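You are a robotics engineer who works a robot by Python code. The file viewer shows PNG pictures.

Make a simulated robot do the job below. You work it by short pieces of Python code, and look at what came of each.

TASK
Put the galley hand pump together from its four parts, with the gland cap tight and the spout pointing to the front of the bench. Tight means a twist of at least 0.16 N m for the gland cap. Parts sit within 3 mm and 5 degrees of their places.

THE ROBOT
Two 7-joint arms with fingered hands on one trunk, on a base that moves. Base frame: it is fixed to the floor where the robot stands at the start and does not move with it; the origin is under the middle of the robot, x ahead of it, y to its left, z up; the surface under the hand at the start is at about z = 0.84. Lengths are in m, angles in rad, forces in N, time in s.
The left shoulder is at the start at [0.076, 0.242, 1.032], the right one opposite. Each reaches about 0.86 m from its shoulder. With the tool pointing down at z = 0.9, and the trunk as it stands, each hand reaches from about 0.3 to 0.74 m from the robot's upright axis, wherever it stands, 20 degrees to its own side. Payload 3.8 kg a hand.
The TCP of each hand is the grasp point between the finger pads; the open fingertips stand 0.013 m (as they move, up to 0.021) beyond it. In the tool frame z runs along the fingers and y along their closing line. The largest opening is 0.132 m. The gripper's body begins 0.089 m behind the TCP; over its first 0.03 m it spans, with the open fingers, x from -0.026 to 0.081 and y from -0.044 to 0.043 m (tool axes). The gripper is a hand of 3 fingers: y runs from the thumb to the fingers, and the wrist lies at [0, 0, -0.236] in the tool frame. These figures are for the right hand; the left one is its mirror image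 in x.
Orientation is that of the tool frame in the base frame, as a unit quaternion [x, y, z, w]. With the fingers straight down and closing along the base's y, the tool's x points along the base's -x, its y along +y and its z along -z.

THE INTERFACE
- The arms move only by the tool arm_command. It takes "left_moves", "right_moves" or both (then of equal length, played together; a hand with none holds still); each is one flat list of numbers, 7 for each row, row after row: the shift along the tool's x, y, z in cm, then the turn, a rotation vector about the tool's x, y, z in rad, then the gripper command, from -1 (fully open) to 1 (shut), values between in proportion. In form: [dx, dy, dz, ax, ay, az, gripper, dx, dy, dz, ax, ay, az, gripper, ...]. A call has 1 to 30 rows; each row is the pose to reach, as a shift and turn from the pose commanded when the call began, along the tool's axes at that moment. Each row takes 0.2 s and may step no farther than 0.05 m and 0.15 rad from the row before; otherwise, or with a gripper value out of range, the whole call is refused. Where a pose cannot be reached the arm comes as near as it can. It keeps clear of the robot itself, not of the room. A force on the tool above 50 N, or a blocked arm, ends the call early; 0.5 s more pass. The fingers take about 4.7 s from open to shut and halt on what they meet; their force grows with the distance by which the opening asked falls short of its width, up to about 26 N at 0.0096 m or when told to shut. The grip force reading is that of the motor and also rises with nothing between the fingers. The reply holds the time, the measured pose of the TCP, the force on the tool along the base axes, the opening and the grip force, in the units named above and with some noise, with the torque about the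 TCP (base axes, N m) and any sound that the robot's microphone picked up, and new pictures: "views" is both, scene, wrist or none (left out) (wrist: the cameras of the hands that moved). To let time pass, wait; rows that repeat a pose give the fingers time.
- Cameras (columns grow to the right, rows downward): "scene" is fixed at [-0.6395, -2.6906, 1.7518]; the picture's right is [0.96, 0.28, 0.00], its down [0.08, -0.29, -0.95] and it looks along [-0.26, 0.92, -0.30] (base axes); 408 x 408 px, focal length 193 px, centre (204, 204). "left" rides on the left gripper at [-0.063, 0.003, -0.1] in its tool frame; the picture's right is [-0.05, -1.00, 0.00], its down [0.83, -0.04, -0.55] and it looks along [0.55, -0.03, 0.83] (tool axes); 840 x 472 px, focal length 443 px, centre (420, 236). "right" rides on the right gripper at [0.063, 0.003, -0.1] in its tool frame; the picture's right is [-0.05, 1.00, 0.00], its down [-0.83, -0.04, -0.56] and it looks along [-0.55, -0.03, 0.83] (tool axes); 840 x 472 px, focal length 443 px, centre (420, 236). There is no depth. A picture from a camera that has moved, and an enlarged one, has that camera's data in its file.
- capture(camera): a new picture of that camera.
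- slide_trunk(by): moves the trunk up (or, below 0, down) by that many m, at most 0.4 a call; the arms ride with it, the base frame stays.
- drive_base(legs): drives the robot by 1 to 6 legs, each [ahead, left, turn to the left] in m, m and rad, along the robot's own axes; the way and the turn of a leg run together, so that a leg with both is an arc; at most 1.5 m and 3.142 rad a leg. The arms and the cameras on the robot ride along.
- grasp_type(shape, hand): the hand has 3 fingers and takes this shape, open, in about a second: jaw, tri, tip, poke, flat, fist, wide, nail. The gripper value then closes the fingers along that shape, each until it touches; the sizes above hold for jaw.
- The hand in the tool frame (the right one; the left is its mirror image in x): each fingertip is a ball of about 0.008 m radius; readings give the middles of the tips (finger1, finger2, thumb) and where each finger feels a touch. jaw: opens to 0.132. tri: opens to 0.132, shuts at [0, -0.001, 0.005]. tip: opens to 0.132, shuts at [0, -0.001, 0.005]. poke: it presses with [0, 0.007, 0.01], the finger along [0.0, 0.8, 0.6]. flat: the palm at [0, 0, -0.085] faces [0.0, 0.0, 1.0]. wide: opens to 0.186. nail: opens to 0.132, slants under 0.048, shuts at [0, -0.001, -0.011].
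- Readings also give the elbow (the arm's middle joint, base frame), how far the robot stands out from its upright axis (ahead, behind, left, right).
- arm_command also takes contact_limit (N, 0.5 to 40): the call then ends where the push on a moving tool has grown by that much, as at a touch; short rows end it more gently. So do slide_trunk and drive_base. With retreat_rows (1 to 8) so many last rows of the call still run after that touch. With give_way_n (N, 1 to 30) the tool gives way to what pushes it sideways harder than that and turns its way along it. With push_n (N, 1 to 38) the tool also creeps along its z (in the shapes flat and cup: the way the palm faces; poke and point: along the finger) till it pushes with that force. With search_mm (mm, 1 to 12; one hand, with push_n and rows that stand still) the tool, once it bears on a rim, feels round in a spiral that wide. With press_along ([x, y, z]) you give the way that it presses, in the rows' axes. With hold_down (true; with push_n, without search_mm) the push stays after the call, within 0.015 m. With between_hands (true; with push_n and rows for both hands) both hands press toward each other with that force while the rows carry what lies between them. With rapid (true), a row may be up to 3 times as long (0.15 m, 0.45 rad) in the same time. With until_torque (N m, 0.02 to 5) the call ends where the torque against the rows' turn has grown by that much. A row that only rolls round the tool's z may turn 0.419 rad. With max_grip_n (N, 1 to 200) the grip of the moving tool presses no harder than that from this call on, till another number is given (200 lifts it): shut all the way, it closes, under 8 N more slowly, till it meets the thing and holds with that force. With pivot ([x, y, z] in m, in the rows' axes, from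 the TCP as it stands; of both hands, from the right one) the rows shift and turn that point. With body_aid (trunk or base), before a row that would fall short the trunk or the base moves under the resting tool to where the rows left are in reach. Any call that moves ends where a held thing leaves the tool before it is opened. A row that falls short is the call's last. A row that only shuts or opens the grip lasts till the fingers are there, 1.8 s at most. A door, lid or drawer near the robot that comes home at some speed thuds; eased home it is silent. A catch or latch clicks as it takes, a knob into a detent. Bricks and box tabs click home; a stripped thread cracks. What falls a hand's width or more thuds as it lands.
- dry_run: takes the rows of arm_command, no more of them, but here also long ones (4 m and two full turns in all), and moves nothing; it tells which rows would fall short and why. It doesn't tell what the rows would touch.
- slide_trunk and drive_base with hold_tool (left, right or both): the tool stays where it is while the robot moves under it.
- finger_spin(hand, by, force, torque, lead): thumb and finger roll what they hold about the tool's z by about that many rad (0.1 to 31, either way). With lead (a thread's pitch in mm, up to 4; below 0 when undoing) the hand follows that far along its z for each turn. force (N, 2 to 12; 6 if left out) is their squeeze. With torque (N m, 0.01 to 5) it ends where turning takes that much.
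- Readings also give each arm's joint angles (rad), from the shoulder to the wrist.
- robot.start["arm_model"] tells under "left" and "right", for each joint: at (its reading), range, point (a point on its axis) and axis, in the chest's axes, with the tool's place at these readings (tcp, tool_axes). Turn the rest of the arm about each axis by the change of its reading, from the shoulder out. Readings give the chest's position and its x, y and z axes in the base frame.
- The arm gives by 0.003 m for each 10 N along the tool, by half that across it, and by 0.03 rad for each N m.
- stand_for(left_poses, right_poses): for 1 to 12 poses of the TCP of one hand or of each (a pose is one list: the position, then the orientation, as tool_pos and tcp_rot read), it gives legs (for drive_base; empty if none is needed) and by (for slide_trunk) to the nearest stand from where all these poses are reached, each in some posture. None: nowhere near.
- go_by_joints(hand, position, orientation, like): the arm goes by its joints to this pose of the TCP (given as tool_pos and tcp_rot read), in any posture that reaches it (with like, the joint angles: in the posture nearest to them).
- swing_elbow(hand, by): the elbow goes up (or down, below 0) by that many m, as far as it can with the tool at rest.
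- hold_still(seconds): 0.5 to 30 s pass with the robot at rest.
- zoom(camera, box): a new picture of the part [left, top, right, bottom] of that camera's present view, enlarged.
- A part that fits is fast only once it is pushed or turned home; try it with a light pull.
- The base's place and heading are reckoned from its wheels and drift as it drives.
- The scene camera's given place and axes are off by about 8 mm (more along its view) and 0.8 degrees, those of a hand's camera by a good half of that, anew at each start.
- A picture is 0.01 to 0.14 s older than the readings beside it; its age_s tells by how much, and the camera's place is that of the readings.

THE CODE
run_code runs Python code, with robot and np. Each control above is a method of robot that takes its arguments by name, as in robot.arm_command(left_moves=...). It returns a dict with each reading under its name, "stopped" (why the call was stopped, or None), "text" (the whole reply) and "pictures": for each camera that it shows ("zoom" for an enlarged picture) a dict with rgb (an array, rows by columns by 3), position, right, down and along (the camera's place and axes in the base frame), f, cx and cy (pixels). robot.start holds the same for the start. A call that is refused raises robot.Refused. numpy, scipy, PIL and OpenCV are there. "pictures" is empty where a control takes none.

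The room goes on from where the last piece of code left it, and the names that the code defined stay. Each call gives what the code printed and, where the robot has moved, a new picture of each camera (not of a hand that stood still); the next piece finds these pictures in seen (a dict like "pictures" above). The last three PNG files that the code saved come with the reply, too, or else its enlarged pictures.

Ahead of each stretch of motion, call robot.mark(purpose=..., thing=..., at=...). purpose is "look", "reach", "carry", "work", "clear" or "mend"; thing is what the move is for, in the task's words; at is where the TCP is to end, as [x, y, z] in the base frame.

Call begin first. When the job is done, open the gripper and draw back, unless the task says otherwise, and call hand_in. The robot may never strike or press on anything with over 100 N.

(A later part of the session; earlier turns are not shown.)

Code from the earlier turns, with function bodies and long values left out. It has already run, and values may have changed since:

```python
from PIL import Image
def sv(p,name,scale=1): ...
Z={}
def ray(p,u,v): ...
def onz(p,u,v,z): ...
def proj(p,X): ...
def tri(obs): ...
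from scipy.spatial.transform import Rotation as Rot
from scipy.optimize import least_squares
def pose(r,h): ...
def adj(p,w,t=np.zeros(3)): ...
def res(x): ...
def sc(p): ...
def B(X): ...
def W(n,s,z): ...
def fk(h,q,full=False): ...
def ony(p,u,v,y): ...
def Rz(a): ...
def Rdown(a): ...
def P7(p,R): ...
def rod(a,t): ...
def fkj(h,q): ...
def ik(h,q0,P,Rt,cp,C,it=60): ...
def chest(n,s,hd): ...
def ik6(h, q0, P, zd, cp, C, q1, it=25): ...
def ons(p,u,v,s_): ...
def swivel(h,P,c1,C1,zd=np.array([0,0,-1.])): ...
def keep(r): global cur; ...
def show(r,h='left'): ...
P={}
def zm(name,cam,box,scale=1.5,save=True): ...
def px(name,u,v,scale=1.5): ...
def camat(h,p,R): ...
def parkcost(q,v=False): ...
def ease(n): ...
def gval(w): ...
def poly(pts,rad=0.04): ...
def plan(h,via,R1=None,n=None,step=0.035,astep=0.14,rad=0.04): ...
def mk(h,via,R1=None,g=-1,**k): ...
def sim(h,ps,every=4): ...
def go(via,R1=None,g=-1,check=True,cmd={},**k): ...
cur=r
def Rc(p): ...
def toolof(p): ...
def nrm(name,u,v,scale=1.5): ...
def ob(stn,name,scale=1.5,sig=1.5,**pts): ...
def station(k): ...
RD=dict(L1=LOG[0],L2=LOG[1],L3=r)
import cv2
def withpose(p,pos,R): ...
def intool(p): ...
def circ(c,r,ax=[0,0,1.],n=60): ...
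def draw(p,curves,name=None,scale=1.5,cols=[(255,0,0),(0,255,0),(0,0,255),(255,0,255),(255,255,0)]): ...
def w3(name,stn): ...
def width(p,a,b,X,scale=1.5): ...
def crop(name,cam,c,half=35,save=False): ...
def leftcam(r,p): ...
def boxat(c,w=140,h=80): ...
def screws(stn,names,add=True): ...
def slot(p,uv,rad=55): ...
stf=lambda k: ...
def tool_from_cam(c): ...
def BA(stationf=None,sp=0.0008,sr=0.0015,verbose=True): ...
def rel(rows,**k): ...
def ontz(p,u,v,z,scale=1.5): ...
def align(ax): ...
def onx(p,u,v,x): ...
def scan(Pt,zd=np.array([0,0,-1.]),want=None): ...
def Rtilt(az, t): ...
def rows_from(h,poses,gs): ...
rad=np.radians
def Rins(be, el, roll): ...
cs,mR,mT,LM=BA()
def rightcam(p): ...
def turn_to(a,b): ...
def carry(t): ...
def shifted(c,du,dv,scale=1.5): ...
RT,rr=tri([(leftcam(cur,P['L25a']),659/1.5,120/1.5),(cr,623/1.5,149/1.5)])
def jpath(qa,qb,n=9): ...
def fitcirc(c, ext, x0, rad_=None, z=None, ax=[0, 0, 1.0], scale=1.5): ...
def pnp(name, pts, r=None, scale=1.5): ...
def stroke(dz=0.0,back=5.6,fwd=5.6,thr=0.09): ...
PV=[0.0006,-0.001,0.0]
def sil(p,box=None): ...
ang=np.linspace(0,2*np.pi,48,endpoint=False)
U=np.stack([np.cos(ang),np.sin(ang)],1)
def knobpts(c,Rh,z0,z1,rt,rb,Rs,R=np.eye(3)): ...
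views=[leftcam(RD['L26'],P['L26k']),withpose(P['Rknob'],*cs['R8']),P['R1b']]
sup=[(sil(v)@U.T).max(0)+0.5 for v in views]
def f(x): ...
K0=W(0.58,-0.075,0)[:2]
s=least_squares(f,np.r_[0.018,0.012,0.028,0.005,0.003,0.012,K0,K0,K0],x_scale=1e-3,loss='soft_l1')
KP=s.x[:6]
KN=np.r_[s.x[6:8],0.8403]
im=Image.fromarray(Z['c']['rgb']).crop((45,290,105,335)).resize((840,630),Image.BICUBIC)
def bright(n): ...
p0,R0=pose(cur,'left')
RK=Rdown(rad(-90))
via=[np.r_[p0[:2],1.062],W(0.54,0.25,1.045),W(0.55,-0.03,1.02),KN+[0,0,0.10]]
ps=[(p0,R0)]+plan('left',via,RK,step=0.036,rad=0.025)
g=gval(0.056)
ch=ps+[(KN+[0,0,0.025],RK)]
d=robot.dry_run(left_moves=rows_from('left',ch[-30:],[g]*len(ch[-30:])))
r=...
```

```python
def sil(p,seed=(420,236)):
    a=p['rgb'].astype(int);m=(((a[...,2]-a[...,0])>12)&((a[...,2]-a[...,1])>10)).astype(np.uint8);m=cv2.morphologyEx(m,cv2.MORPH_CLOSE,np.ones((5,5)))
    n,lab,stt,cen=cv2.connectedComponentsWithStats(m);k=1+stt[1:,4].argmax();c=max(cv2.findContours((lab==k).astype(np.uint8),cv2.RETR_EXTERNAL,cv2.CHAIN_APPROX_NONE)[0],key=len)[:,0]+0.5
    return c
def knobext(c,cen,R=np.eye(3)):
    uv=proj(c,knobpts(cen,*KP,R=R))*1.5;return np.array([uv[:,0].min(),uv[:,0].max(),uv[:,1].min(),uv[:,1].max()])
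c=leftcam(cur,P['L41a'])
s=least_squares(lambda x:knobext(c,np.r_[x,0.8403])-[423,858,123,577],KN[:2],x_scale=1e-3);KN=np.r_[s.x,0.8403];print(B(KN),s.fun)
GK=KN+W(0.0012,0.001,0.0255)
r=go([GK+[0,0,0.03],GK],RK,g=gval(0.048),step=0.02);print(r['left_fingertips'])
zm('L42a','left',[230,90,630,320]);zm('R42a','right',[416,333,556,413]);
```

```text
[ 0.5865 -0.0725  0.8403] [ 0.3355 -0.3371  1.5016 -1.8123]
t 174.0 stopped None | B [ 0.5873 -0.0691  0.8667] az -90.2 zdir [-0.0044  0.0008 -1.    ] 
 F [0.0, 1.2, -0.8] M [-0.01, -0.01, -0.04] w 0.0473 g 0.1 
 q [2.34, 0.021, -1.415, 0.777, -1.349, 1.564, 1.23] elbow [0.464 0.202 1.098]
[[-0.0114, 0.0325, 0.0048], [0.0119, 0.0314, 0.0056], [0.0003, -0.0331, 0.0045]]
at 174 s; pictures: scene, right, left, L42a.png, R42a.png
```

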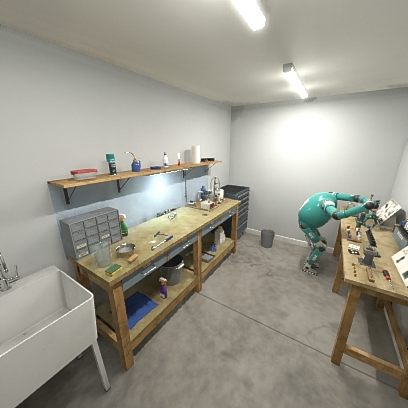

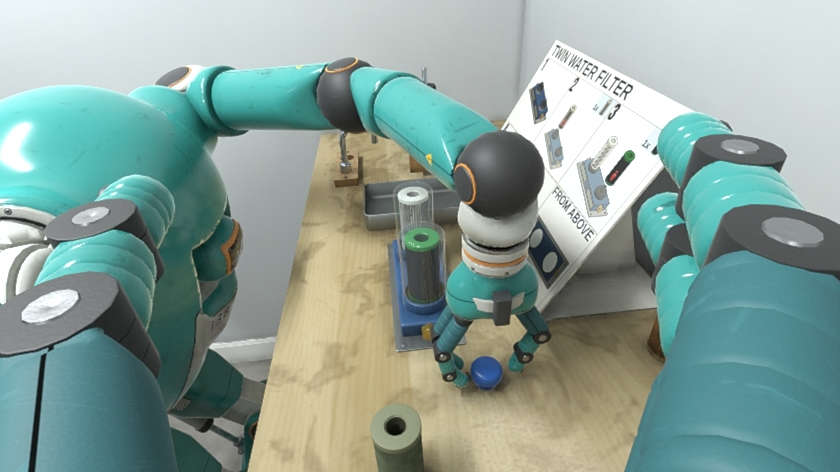

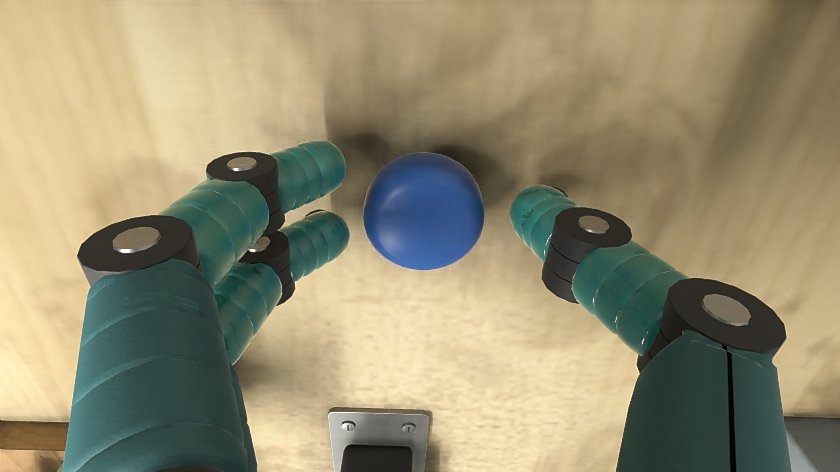

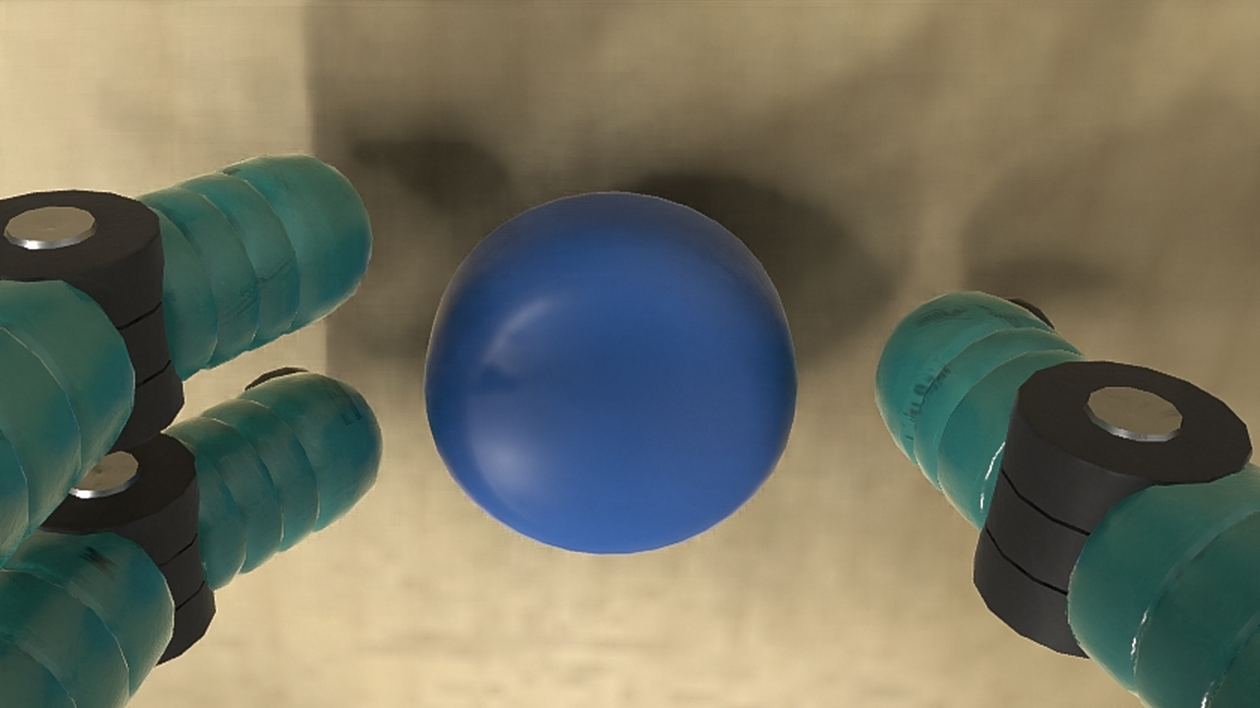

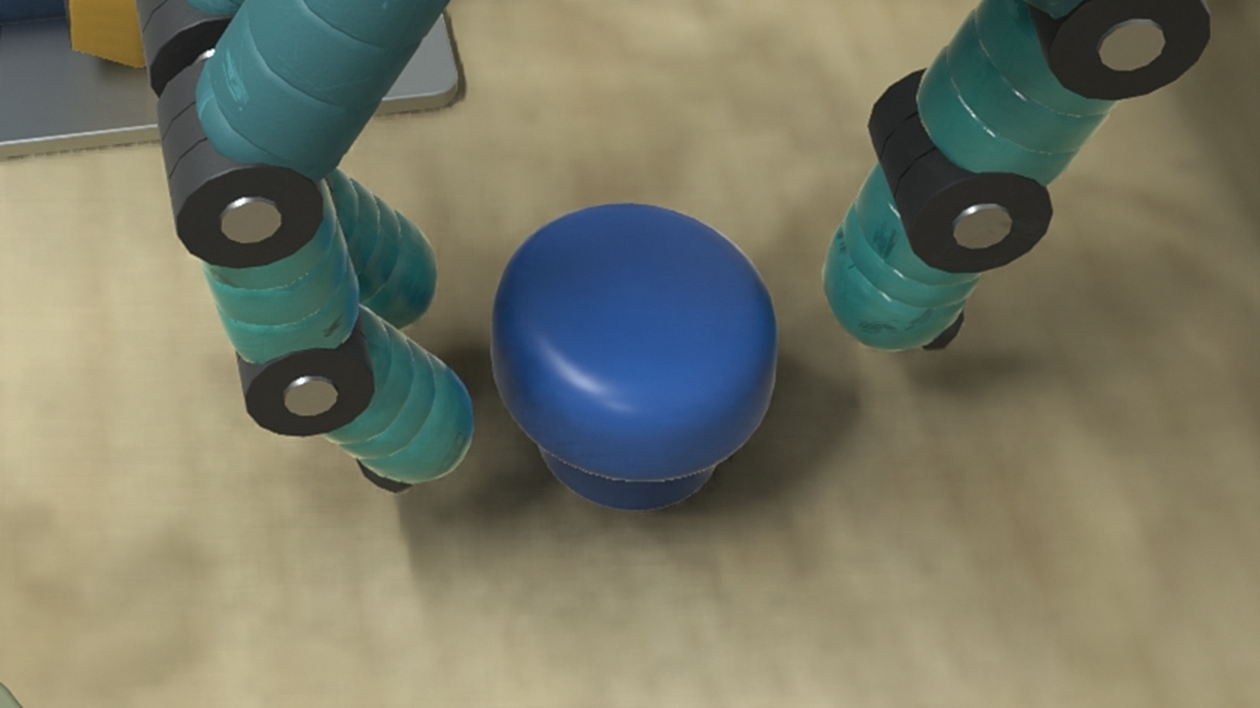

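```python
c=leftcam(cur,P['L42a'])
s=least_squares(lambda x:knobext(c,np.r_[x,0.8403])-[425,797,191,554],KN[:2],x_scale=1e-3);KN=np.r_[s.x,0.8403];print(B(KN),s.fun)
p0,R0=pose(cur,'left');d=R0.T@(KN-p0);print(d)
dd=(d-[0.0003,0.0012,0.0252])*100
r=rel([[*dd,0,0,0,gval(0.043)]]+[[*dd,0,0,0,1]]*4,max_grip_n=14)
zm('L43a','left',[230,90,630,320]);RD['L43']=cur
robot.mark(purpose='carry',thing='knob of the hand pump',at=[float(a) for a in RT+[0,0,0.01]])
r=rel([[0,0,-z,0,0,0,1] for z in (0.3,1.0,1.8,2.4)])
zm('L44a','left',[230,90,630,320]);zm('R44a','right',[416,320,556,400]);
```

```text
[ 0.5858 -0.0717  0.8403] [ 0.1568 -0.1557  0.6378 -0.8434]
[0.0026 0.0014 0.0264]
t 175.9 stopped None | B [ 0.5864 -0.072   0.8646] az -90.2 zdir [-0.0044  0.0008 -1.    ] 
 F [0.5, -0.3, -0.1] M [-0.04, -0.01, 0.03] w 0.0279 g 14.5 
 q [2.342, 0.009, -1.417, 0.759, -1.349, 1.564, 1.227] elbow [0.46  0.201 1.098]
{'left_mean force': [-0.01, -0.06, 0.19], 'left_fingertips': [[-0.0117, 0.0214, 0.0054], [0.012, 0.0227, 0.0047], [0.0005, -0.0229, 0.0038]], 'left_touch': [[-0.0078, 0.0161, 0.0053], [0.009, 0.0177, 0.0047], [-0.0005, -0.016, 0.0038]]} ["left joints allow a turn about the tool's z of: [4.189, -1.745]"]
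t 177.0 stopped None | B [ 0.5874 -0.0723  0.889 ] az -90.1 zdir [-0.004 -0.002 -1.   ] 
 F [-0.9, -0.3, 0.0] M [0.0, 0.01, 0.0] w 0.0278 g 13.7 
 q [2.381, 0.005, -1.396, 0.723, -1.33, 1.6, 1.206] elbow [0.456 0.197 1.11 ]
{'left_mean force': None, 'left_fingertips': [[-0.0117, 0.0214, 0.0054], [0.012, 0.0227, 0.0047], [0.0005, -0.0229, 0.0038]], 'left_touch': [[-0.0079, 0.0173, 0.0051], [0.0086, 0.0166, 0.0043], [-0.0009, -0.0156, 0.0037]]} ["left joints allow a turn about the tool's z of: [4.189, -1.745]"]
at 177 s; pictures: scene, right, left, L43a.png, L44a.png, R44a.png
```

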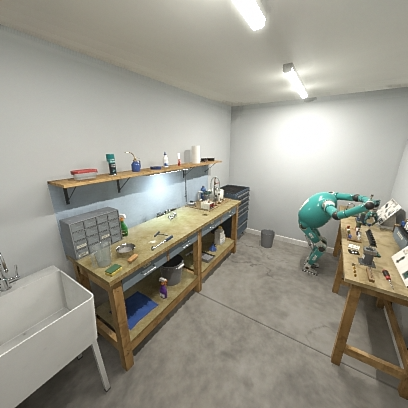

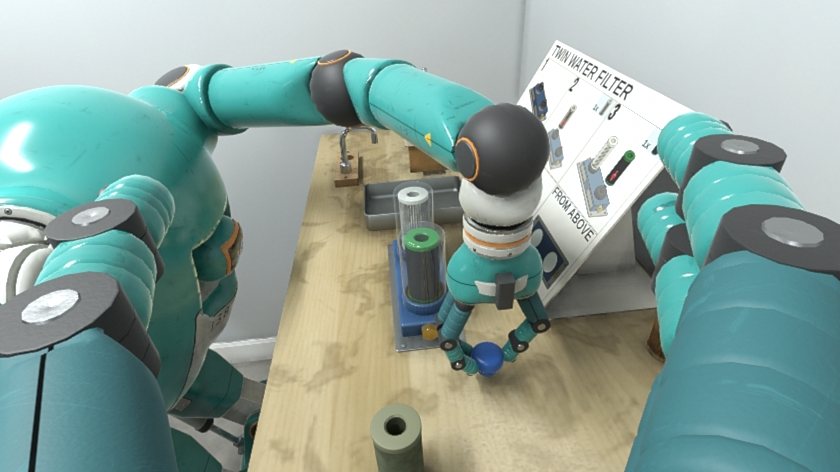

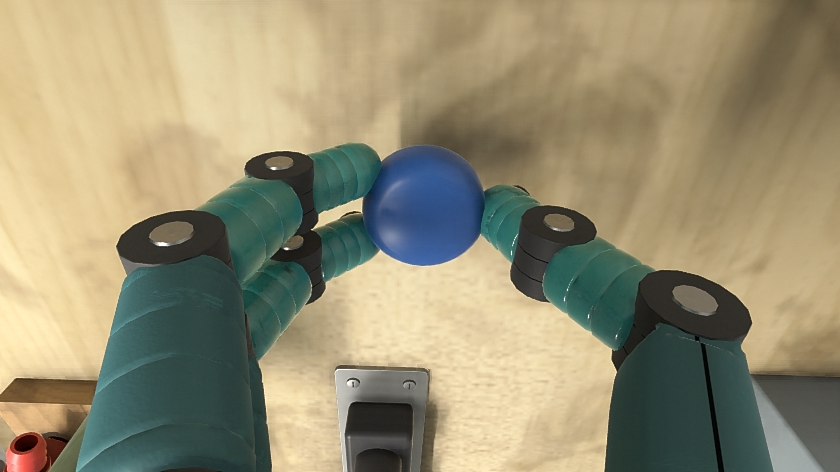

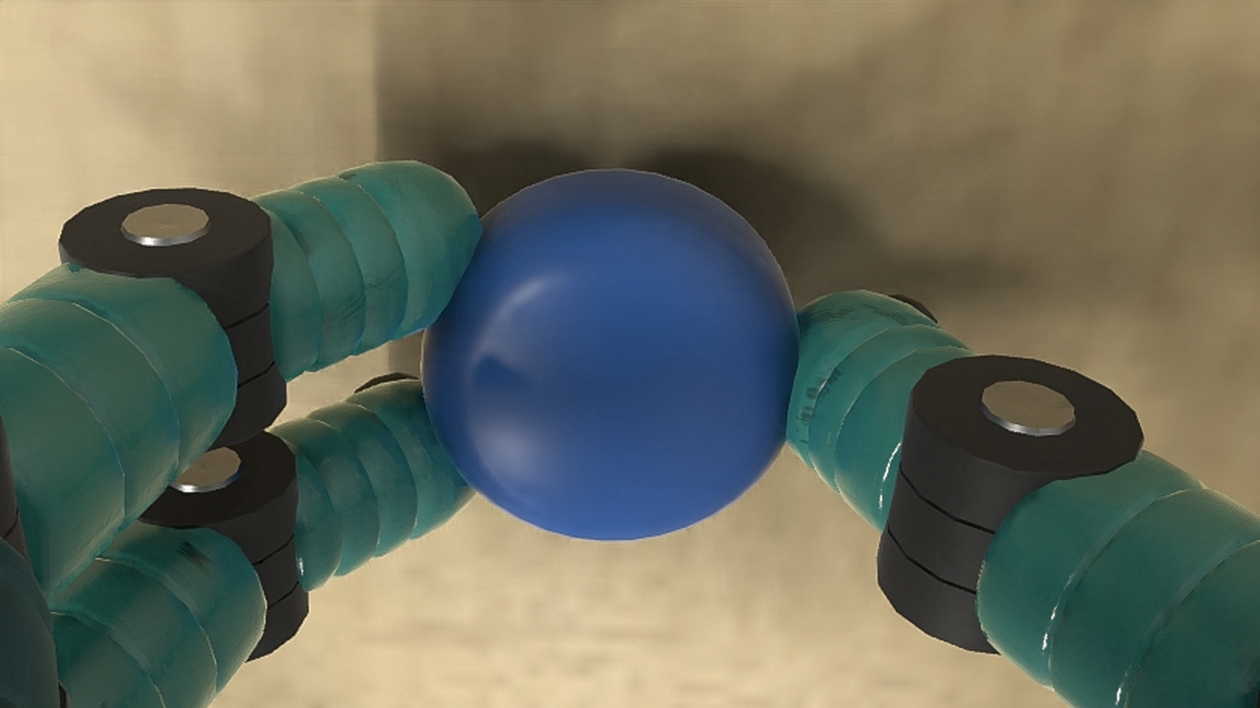

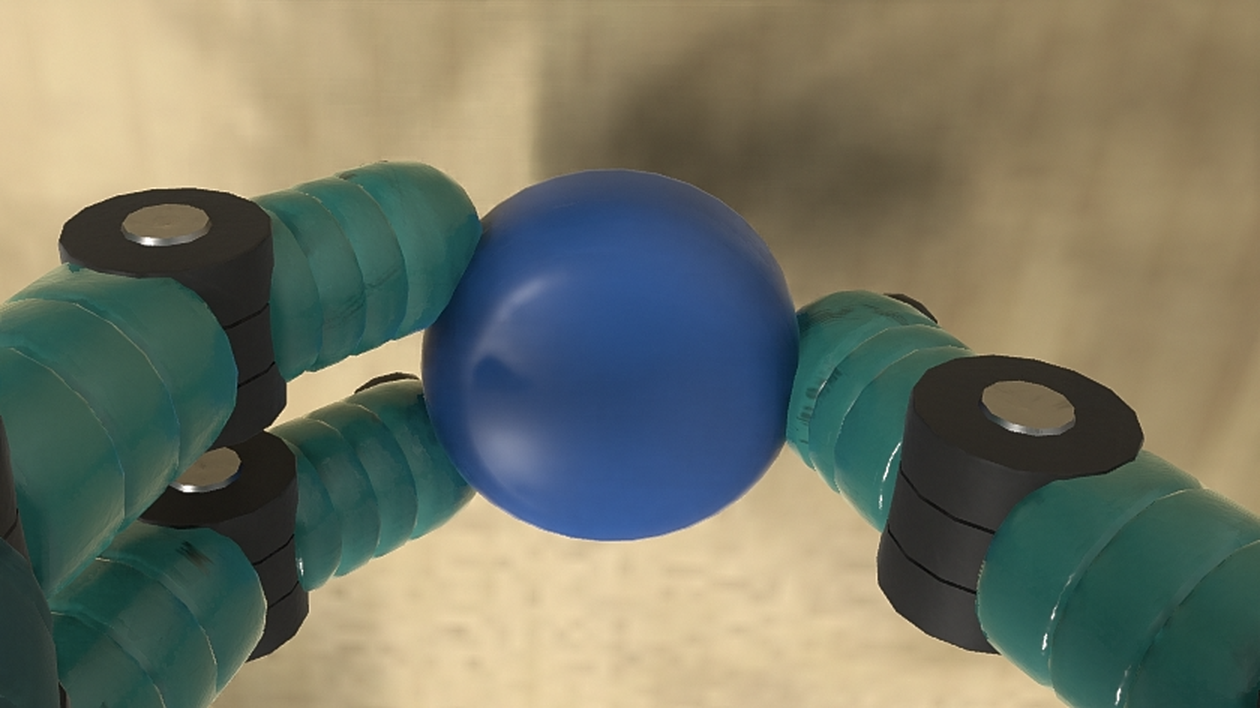

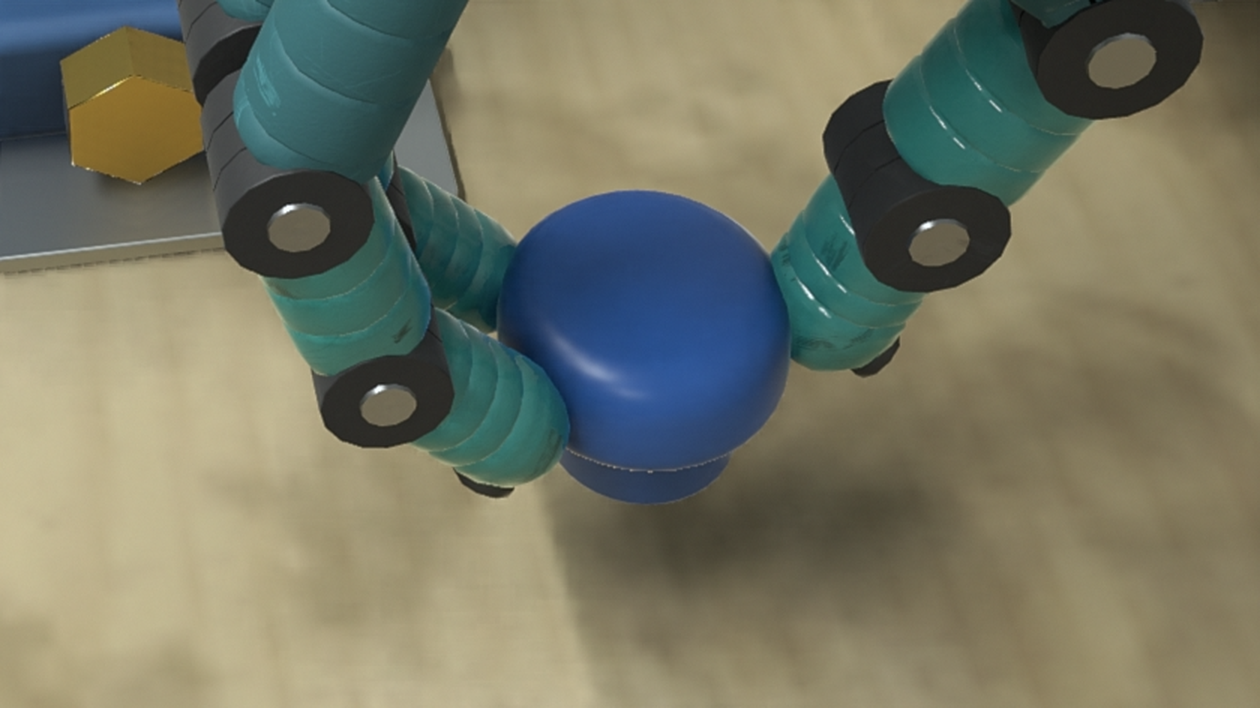

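```python
def fitknob(c,x0,mask,z):
    s_=(sil(c)@U.T).max(0)+0.5
    def f(x):
        R=Rot.from_rotvec(W(x[2],x[3],0)).as_matrix();cen=np.r_[x[:2],z]-R@[0,0,0.02]
        return ((proj(c,knobpts(cen,*KP,R=R))@U.T).max(0)-s_)[mask]
    s=least_squares(f,np.r_[x0[:2],0,0],x_scale=[1e-3,1e-3,.03,.03]);return s
deg=np.degrees(ang);mask=((deg>50)&(deg<120))|((deg>185)&(deg<325))|((deg>10)&(deg<50))
for n,z in [('Rknob',0.8603),('R42a',0.8603),('R44a',0.8847)]:
    s=fitknob(withpose(P[n],*cs['R8']),KN,mask,z);print(n,B(np.r_[s.x[:2],z]),np.degrees(s.x[2:]),np.abs(s.fun).max())
def cropbig(n,cx,cy): return cv2.resize(cv2.getRectSubPix(P[n]['rgb'],(240,260),(cx/1.5,cy/1.5)),None,fx=2.5,fy=2.5,interpolation=cv2.INTER_CUBIC)
Image.fromarray(np.hstack([cropbig('R42a',634,357),cropbig('R44a',644,346)])).save('k.png')
```

```text
Rknob [ 0.5851 -0.0693  0.8603] [-0.1921  0.1023] 1.0517606121882181
R42a [ 0.5851 -0.0695  0.8603] [0.4051 0.4727] 1.6990887562999433
R44a [ 0.5849 -0.0701  0.8847] [ 0.5047 -4.1378] 1.5066320017843964
at 177 s; pictures: k.png
```

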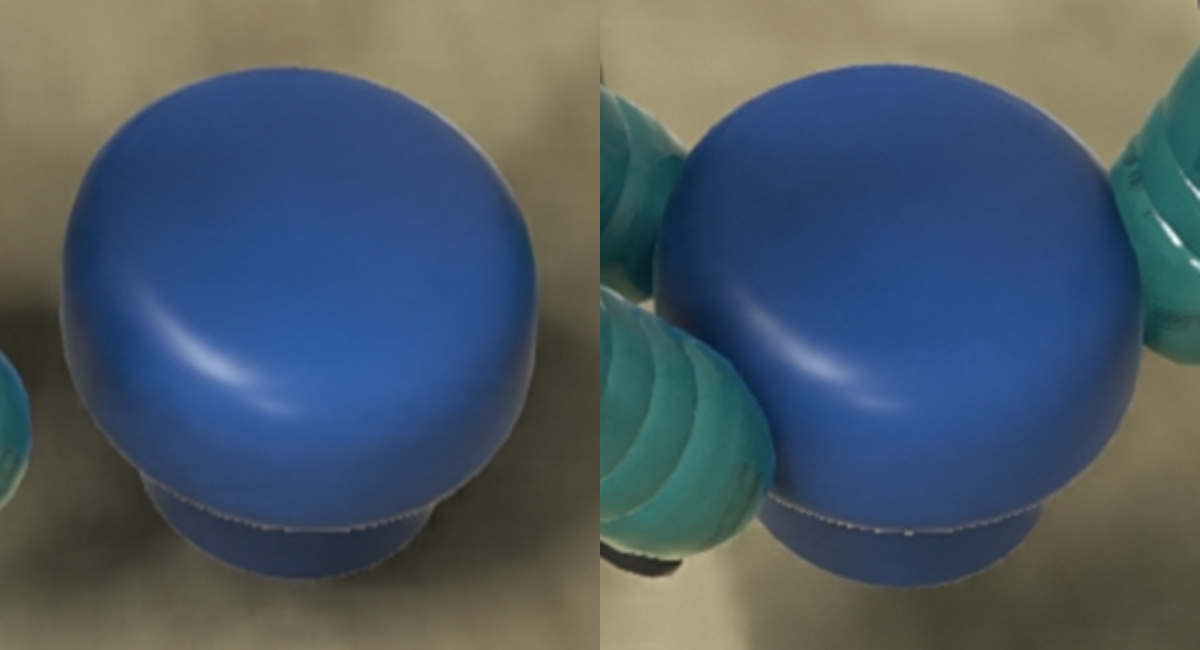

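```python
p0=np.array(cur['left_tool_pos']);R0=toolof(P['L44a'])[1]
Rk=Rot.from_rotvec(W(rad(0.4),rad(-4.3),0)).as_matrix();RkT=R0.T@Rk;axk=-RkT[:,2];print(axk)
ci=intool(P['L44a'])
s=least_squares(lambda x:np.r_[knobext(ci,x-RkT@[0,0,0.02],RkT)-[421,800,168,541],(x[2]-0.0043)/0.0003],[0,0.001,0.004],x_scale=1e-3);HK=s.x;print(HK,s.fun)
BK=HK+0.02*axk;R1=Rdown(rad(45))@align(axk);RT2=np.r_[W(0.6016,0.605,0)[:2],RT[2]];H=RT2+[0,0,0.009]-R1@BK;print(B(H))
via=[p0+W(-0.005,0,0.06),W(0.555,-0.04,1.035),W(0.54,0.25,1.06),W(0.58,0.52,1.072),H]
r=go(via,R1,g=1,step=0.036,rad=0.04)
if r: 
    print(r['left_fingertips'],r.get('left_touch'),r.get('heard'))
    zm('L45a','left',[230,90,630,320]);zm('L45b','left',[260,0,620,200]);zm('R45a','right',[355,35,495,125]);
```

```text
[-0.0097 -0.0777  0.9969]
[-0.0005  0.0016  0.0045] [-1.1562  1.1413  0.6703 -0.6175  0.5579]
[0.6006 0.6067 1.0678]
t 182.5 stopped None | B [0.5998 0.6073 1.0703] az 45.2 zdir [ 0.0628 -0.0395 -0.9972] 
 F [-0.8, 0.8, 0.0] M [-0.02, 0.02, 0.04] w 0.0278 g 14.0 
 q [2.431, 1.656, -1.45, 1.321, -1.295, 1.941, 2.592] elbow [0.323 0.647 1.17 ]
[[-0.0117, 0.0214, 0.0054], [0.012, 0.0227, 0.0047], [0.0005, -0.0229, 0.0038]] [[-0.0078, 0.0168, 0.0051], [0.0087, 0.0166, 0.0048], [-0.0008, -0.0164, 0.0038]] None
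at 182 s; pictures: scene, right, left, L45a.png, L45b.png, R45a.png
```

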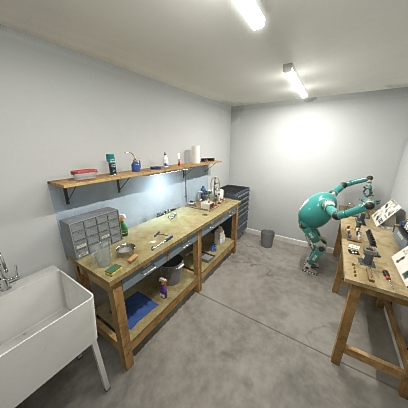

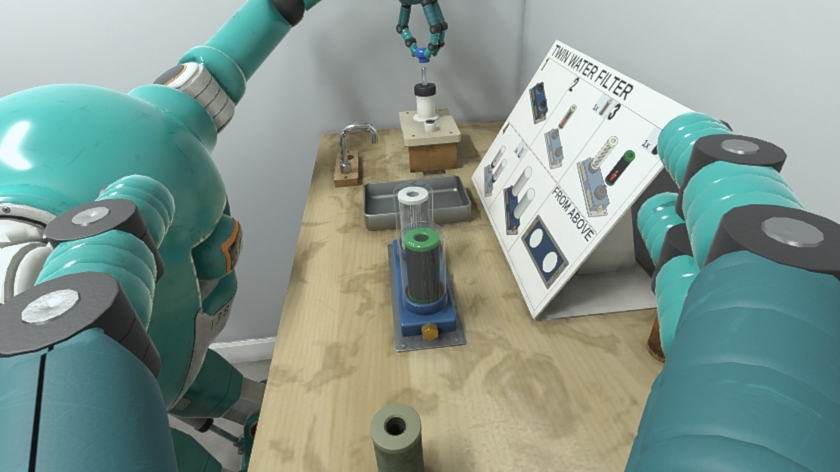

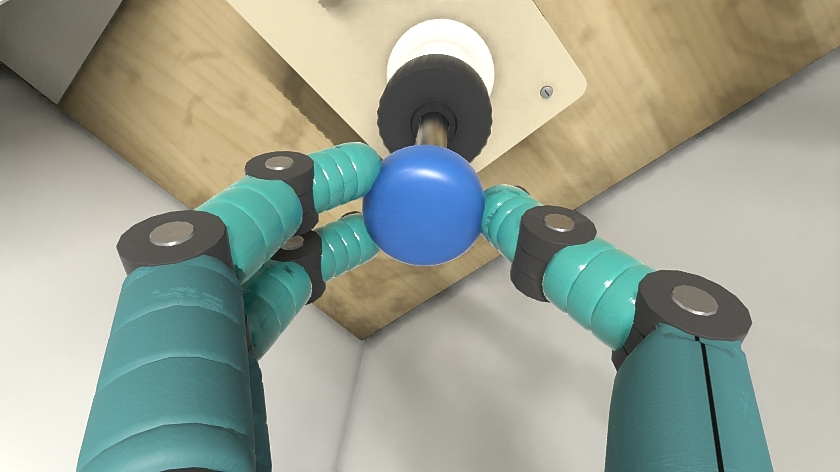

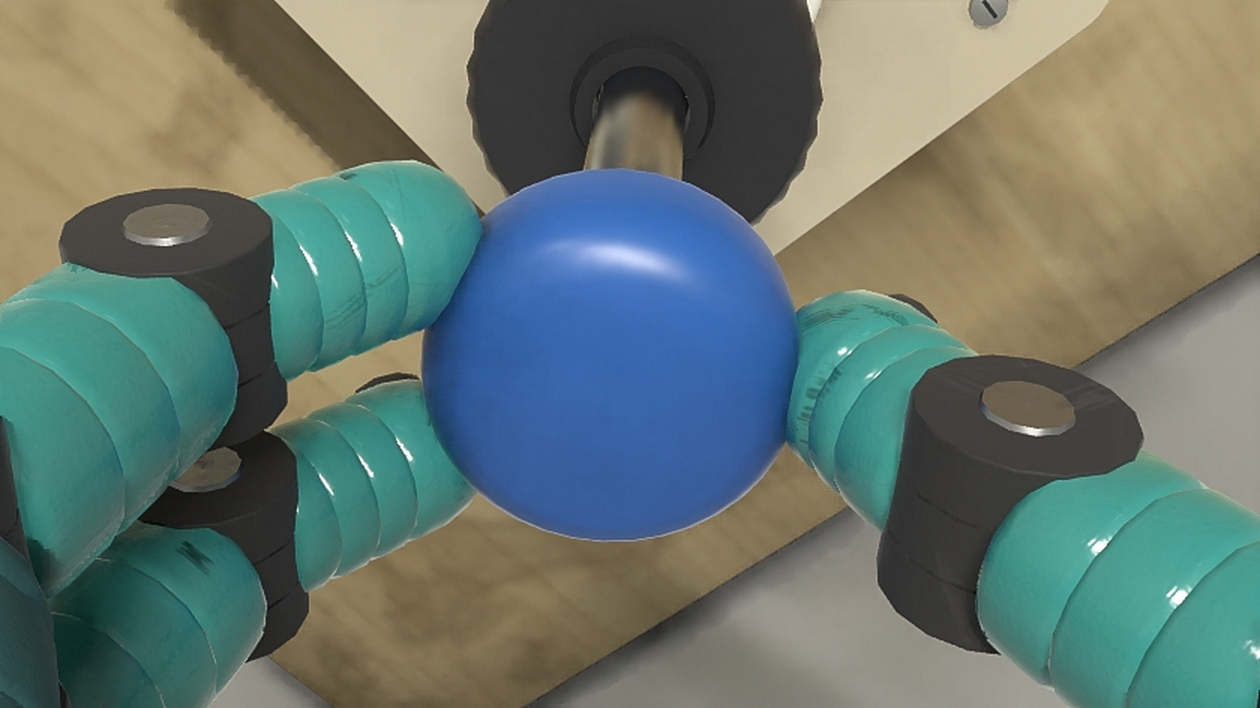

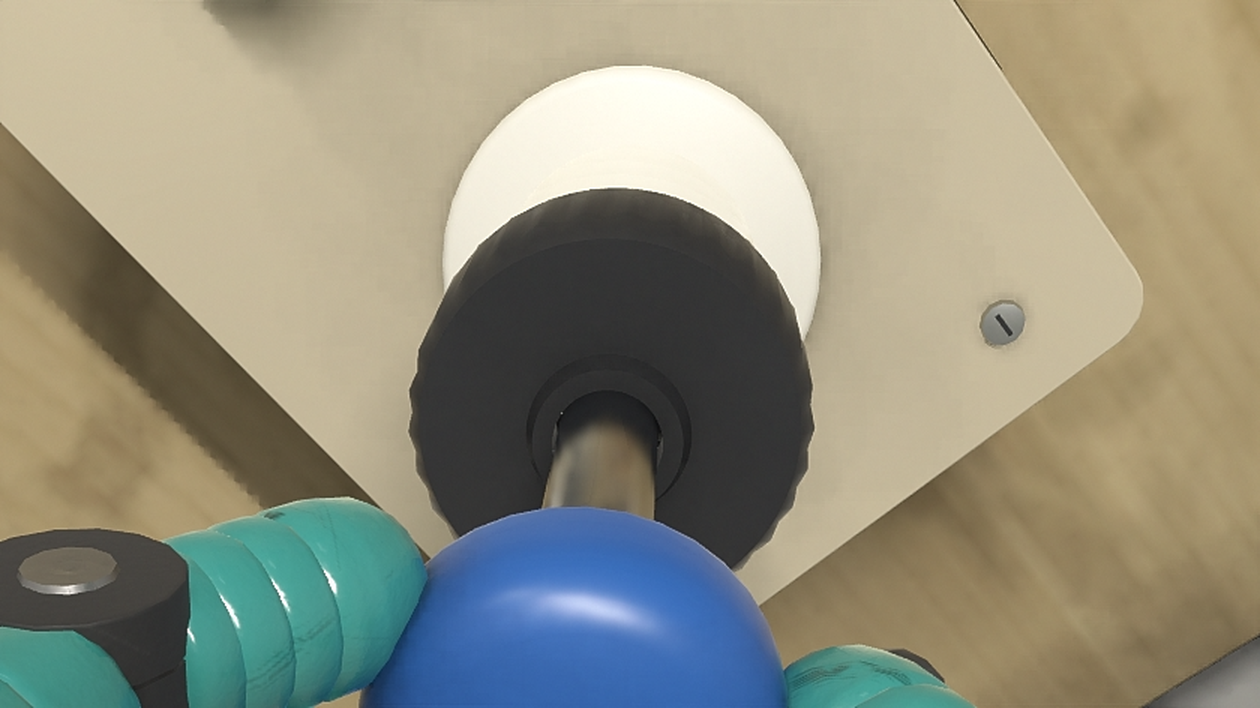

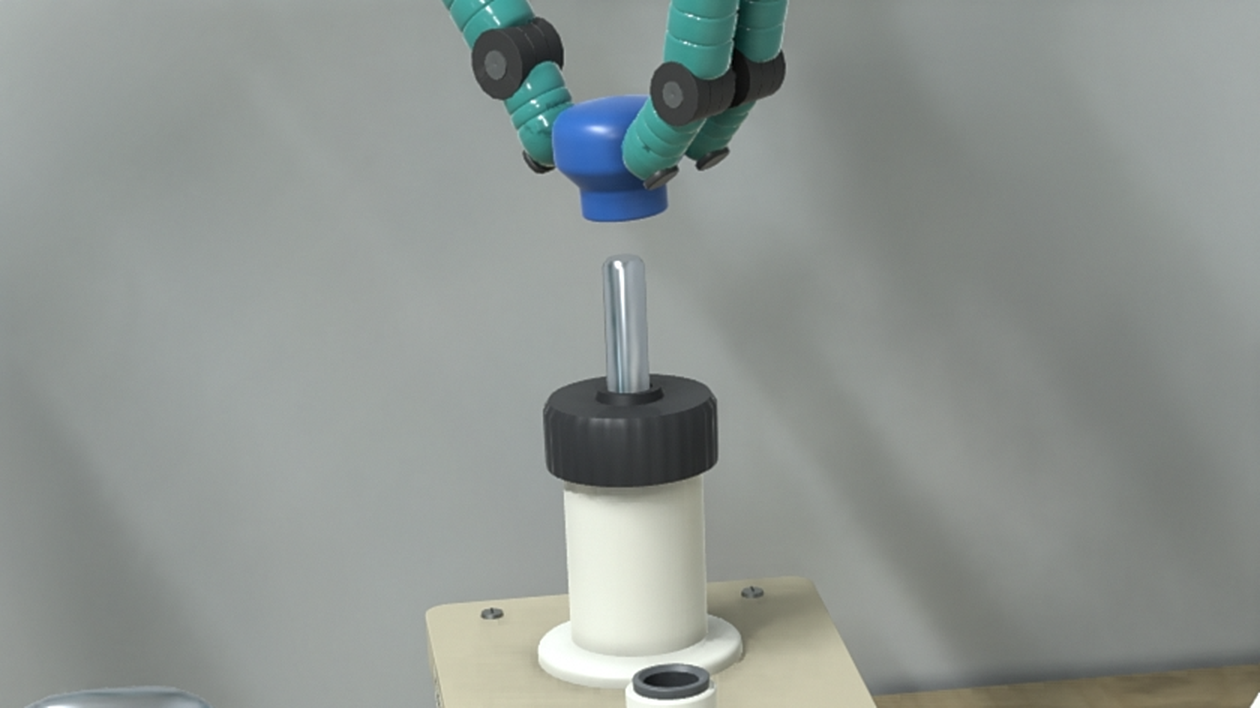

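```python
pt,Rt=pnp(None,[('L45b','p3',1004,325)])
print('knob bottom - rod',B(pt+Rt@BK-RT2),'axis',B(Rt@axk))
c=withpose(P['L45b'],pt+Rt@mT,Rt@mR)
print('cap hole',B(onz(c,608/1.5,441/1.5,0.9995)))
cr=withpose(P['R45a'],*cs['R8']);cr=shifted(cr,*(np.array([491.5,612])-proj(cr,LM['p3'])*1.5))
print('right: stem',ons(cr,625/1.5,211/1.5,0.605),'rod',ons(cr,623.5/1.5,259/1.5,0.605),'head left',ons(cr,553/1.5,140/1.5,0.605))
im=draw(cr,[circ(pt+Rt@BK,0.011,Rt@axk),circ(pt+Rt@HK,0.0179,Rt@axk),circ(RT2,0.0046)],scale=4)
Image.fromarray(im[200:860,1250:2100]).save('o.png')
```

```text
pnp [-0.0001 -0.0001  0.    ] [ 0.0005 -0.0006 -0.0002] [-0.3 -0.1]
knob bottom - rod [-0.0003  0.0002  0.0113] axis [-0.0001  0.0059 -1.    ]
cap hole [0.6013 0.6046 0.9995]
right: stem [0.6026 0.605  1.0469] rod [0.6017 0.605  1.0344] head left [0.5838 0.605  1.0666]
at 182 s; pictures: o.png
```

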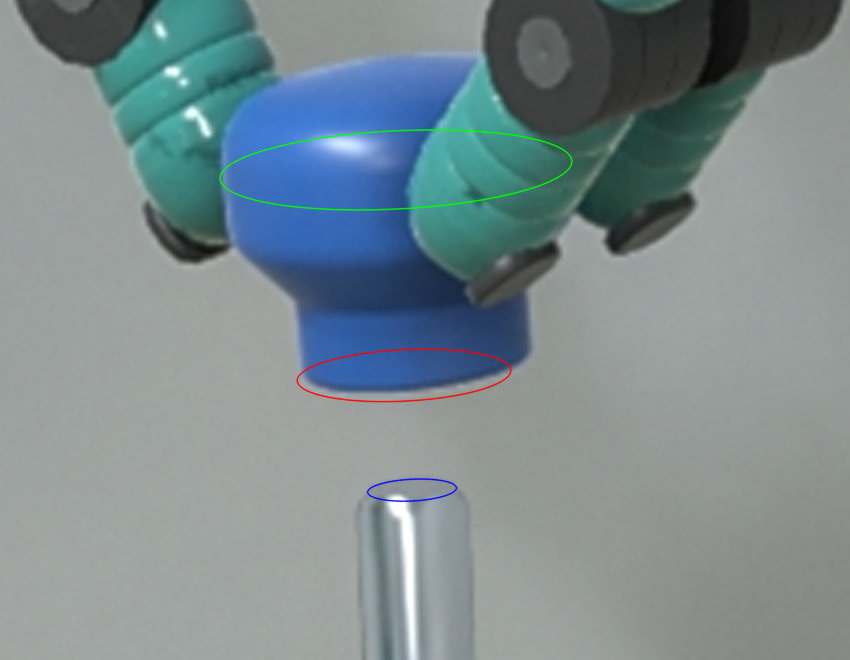

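```python
p0,R0=pose(cur,'left');o=W(-0.0008,-0.0003,0)
ps=[(p0+o*min(1,z/0.006)-[0,0,z],R0) for z in (0.003,0.007,0.010,0.012,0.014,0.016,0.018,0.020,0.022,0.024,0.026,0.028,0.030,0.032)]
r=rel(rows_from('left',ps,[1]*len(ps)),contact_limit=3)
zm('L46a','left',[230,90,630,320]);zm('R46a','right',[355,35,495,125]);
```

```text
t 185.3 stopped stopped in row 12 (left hand): the force on the tool changed by as much as was asked; the commanded pose now lies on the row's line, as far along as the tool got | B [0.5988 0.6069 1.0463] az 45.3 zdir [ 0.0601 -0.0387 -0.9974] 
 F [0.2, 1.3, 1.9] M [0.12, 0.1, 0.02] w 0.0272 g 14.2 
 q [2.381, 1.689, -1.456, 1.389, -1.286, 1.881, 2.609] elbow [0.31  0.654 1.165]
{'left_mean force': None, 'left_fingertips': [[-0.0117, 0.0214, 0.0054], [0.012, 0.0227, 0.0047], [0.0005, -0.0229, 0.0038]], 'left_touch': [[-0.0079, 0.0171, 0.0052], [0.0087, 0.0151, 0.0047], [-0.001, -0.0161, 0.0045]]} ["left joints allow a turn about the tool's z of: [5.585, -0.349]", 'heard: snap', "stopped in row 12 (left hand): the force on the tool changed by as much as was asked; the commanded pose now lies on the row's line, as far along as the tool got"]
at 185 s; pictures: scene, right, left, L46a.png, R46a.png
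```

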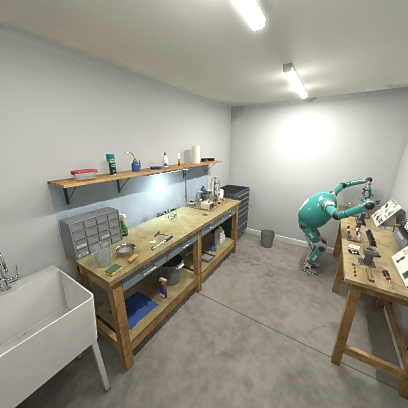

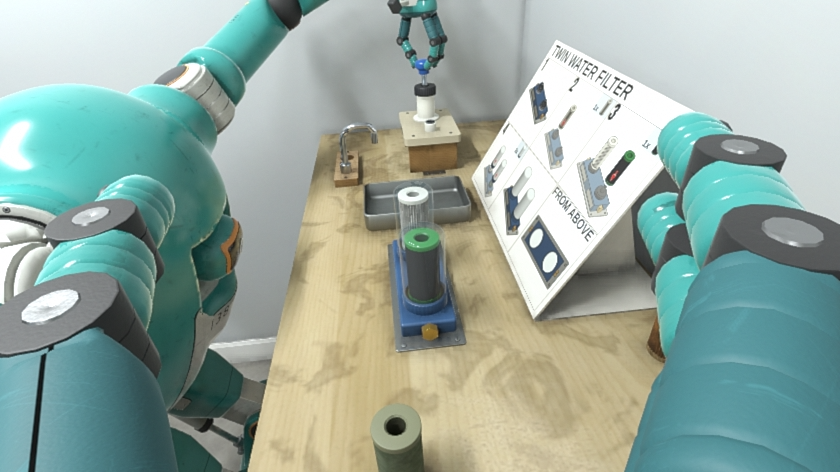

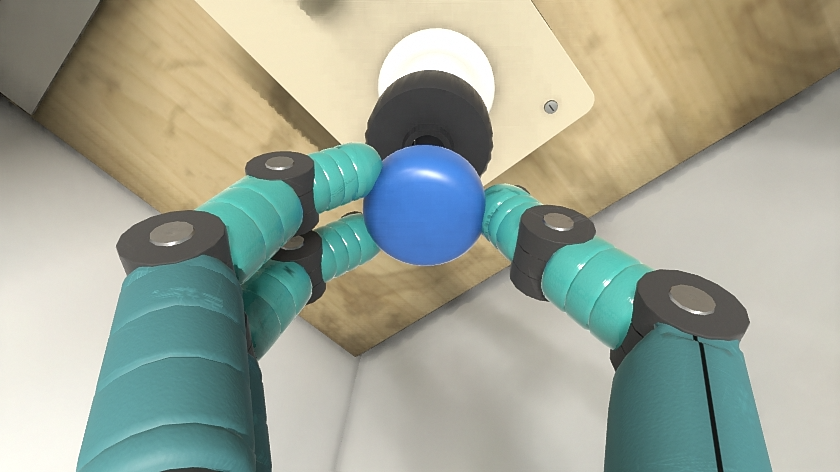

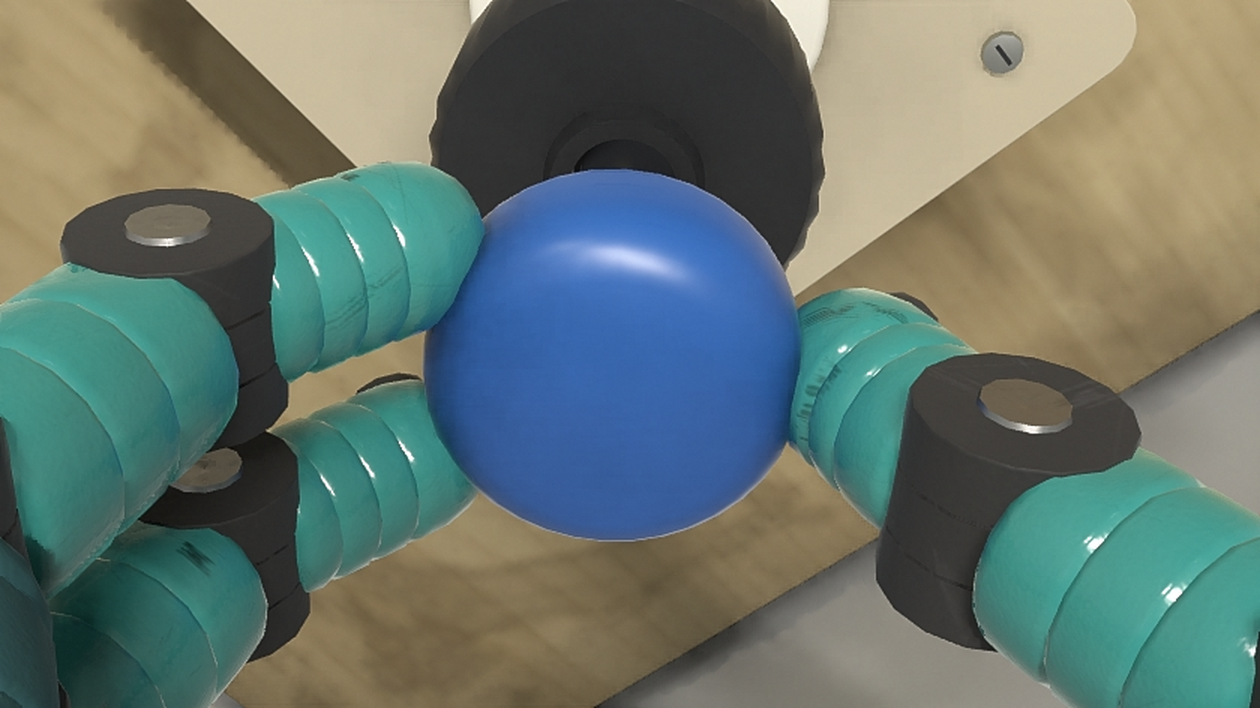

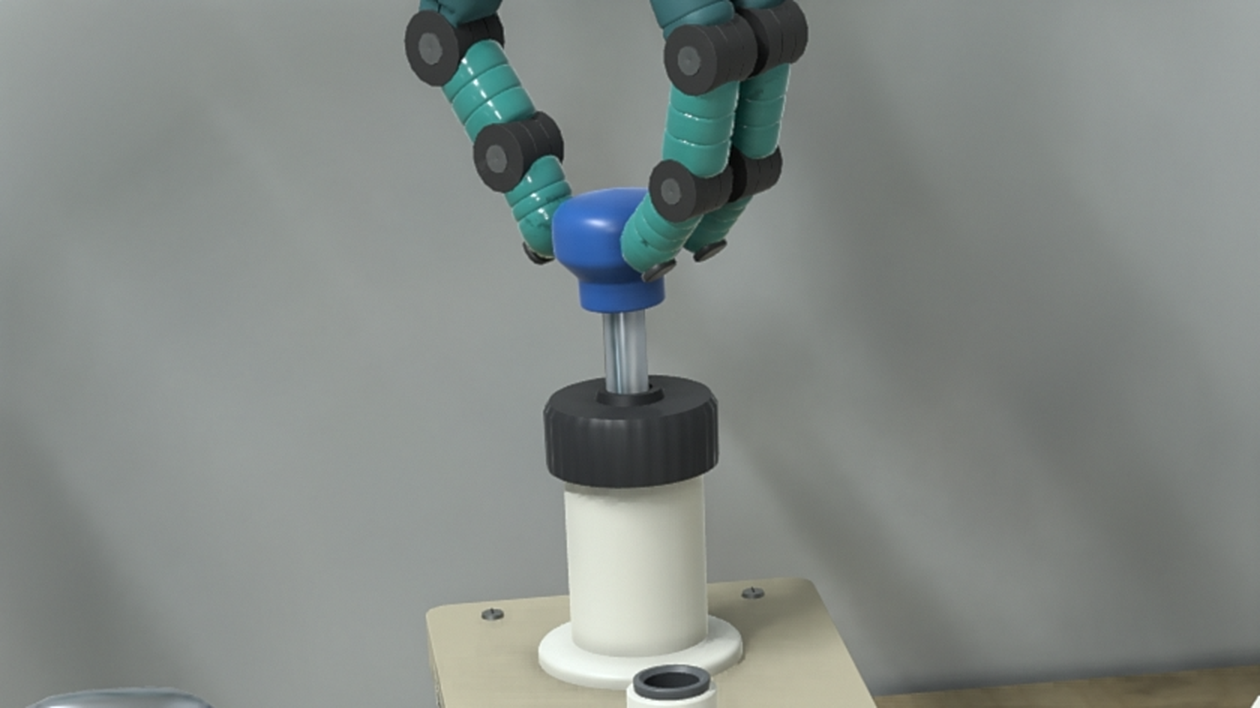

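```python
robot.mark(purpose='work',thing='knob of the hand pump',at=[float(a) for a in cur['left_tool_pos']])
p0,R0=pose(cur,'left');dn=R0.T@np.array([0,0,-1.])
r=rel([[0,0,0,0,0,0,1]]*5,push_n=10,press_along=[float(a) for a in dn],max_grip_n=24)
zm('R47a','right',[355,35,495,125]);
r=rel([[*(-dn*z),0,0,0,1] for z in (0.2,0.5,0.9,1.3,1.7,1.9,1.9,1.9,1.9)],contact_limit=6)
zm('R48a','right',[355,35,495,125]);
```

```text
t 186.6 stopped None | B [0.5984 0.6067 1.0447] az 45.4 zdir [ 0.0673 -0.039  -0.997 ] 
 F [2.0, 2.0, 10.6] M [0.12, 0.04, -0.02] w 0.0279 g 23.7 
 q [2.375, 1.695, -1.452, 1.398, -1.286, 1.873, 2.611] elbow [0.31  0.653 1.161]
{'left_mean force': [1.53, 1.68, 7.27], 'left_fingertips': [[-0.0117, 0.0214, 0.0054], [0.012, 0.0227, 0.0047], [-0.0001, -0.0208, 0.0023]], 'left_touch': [[-0.0086, 0.0172, 0.0052], [0.0085, 0.0172, 0.0049], [-0.0004, -0.0153, 0.0037]]} ["left joints allow a turn about the tool's z of: [5.585, -0.349]"]
t 188.7 stopped None | B [0.5982 0.6065 1.0606] az 45.4 zdir [ 0.0591 -0.0369 -0.9976] 
 F [0.2, 1.0, -1.3] M [0.13, 0.08, -0.01] w 0.0276 g 24.4 
 q [2.396, 1.674, -1.435, 1.358, -1.295, 1.92, 2.604] elbow [0.315 0.649 1.167]
{'left_mean force': [0.88, 0.61, -1.71], 'left_fingertips': [[-0.0117, 0.0214, 0.0054], [0.012, 0.0227, 0.0047], [-0.0001, -0.0208, 0.0023]], 'left_touch': [[-0.0096, 0.0163, 0.0057], [0.0087, 0.0169, 0.0054], [-0.0005, -0.0147, 0.004]]} ["left joints allow a turn about the tool's z of: [5.585, -0.349]"]
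at 189 s; pictures: scene, right, left, R47a.png, R48a.png
```

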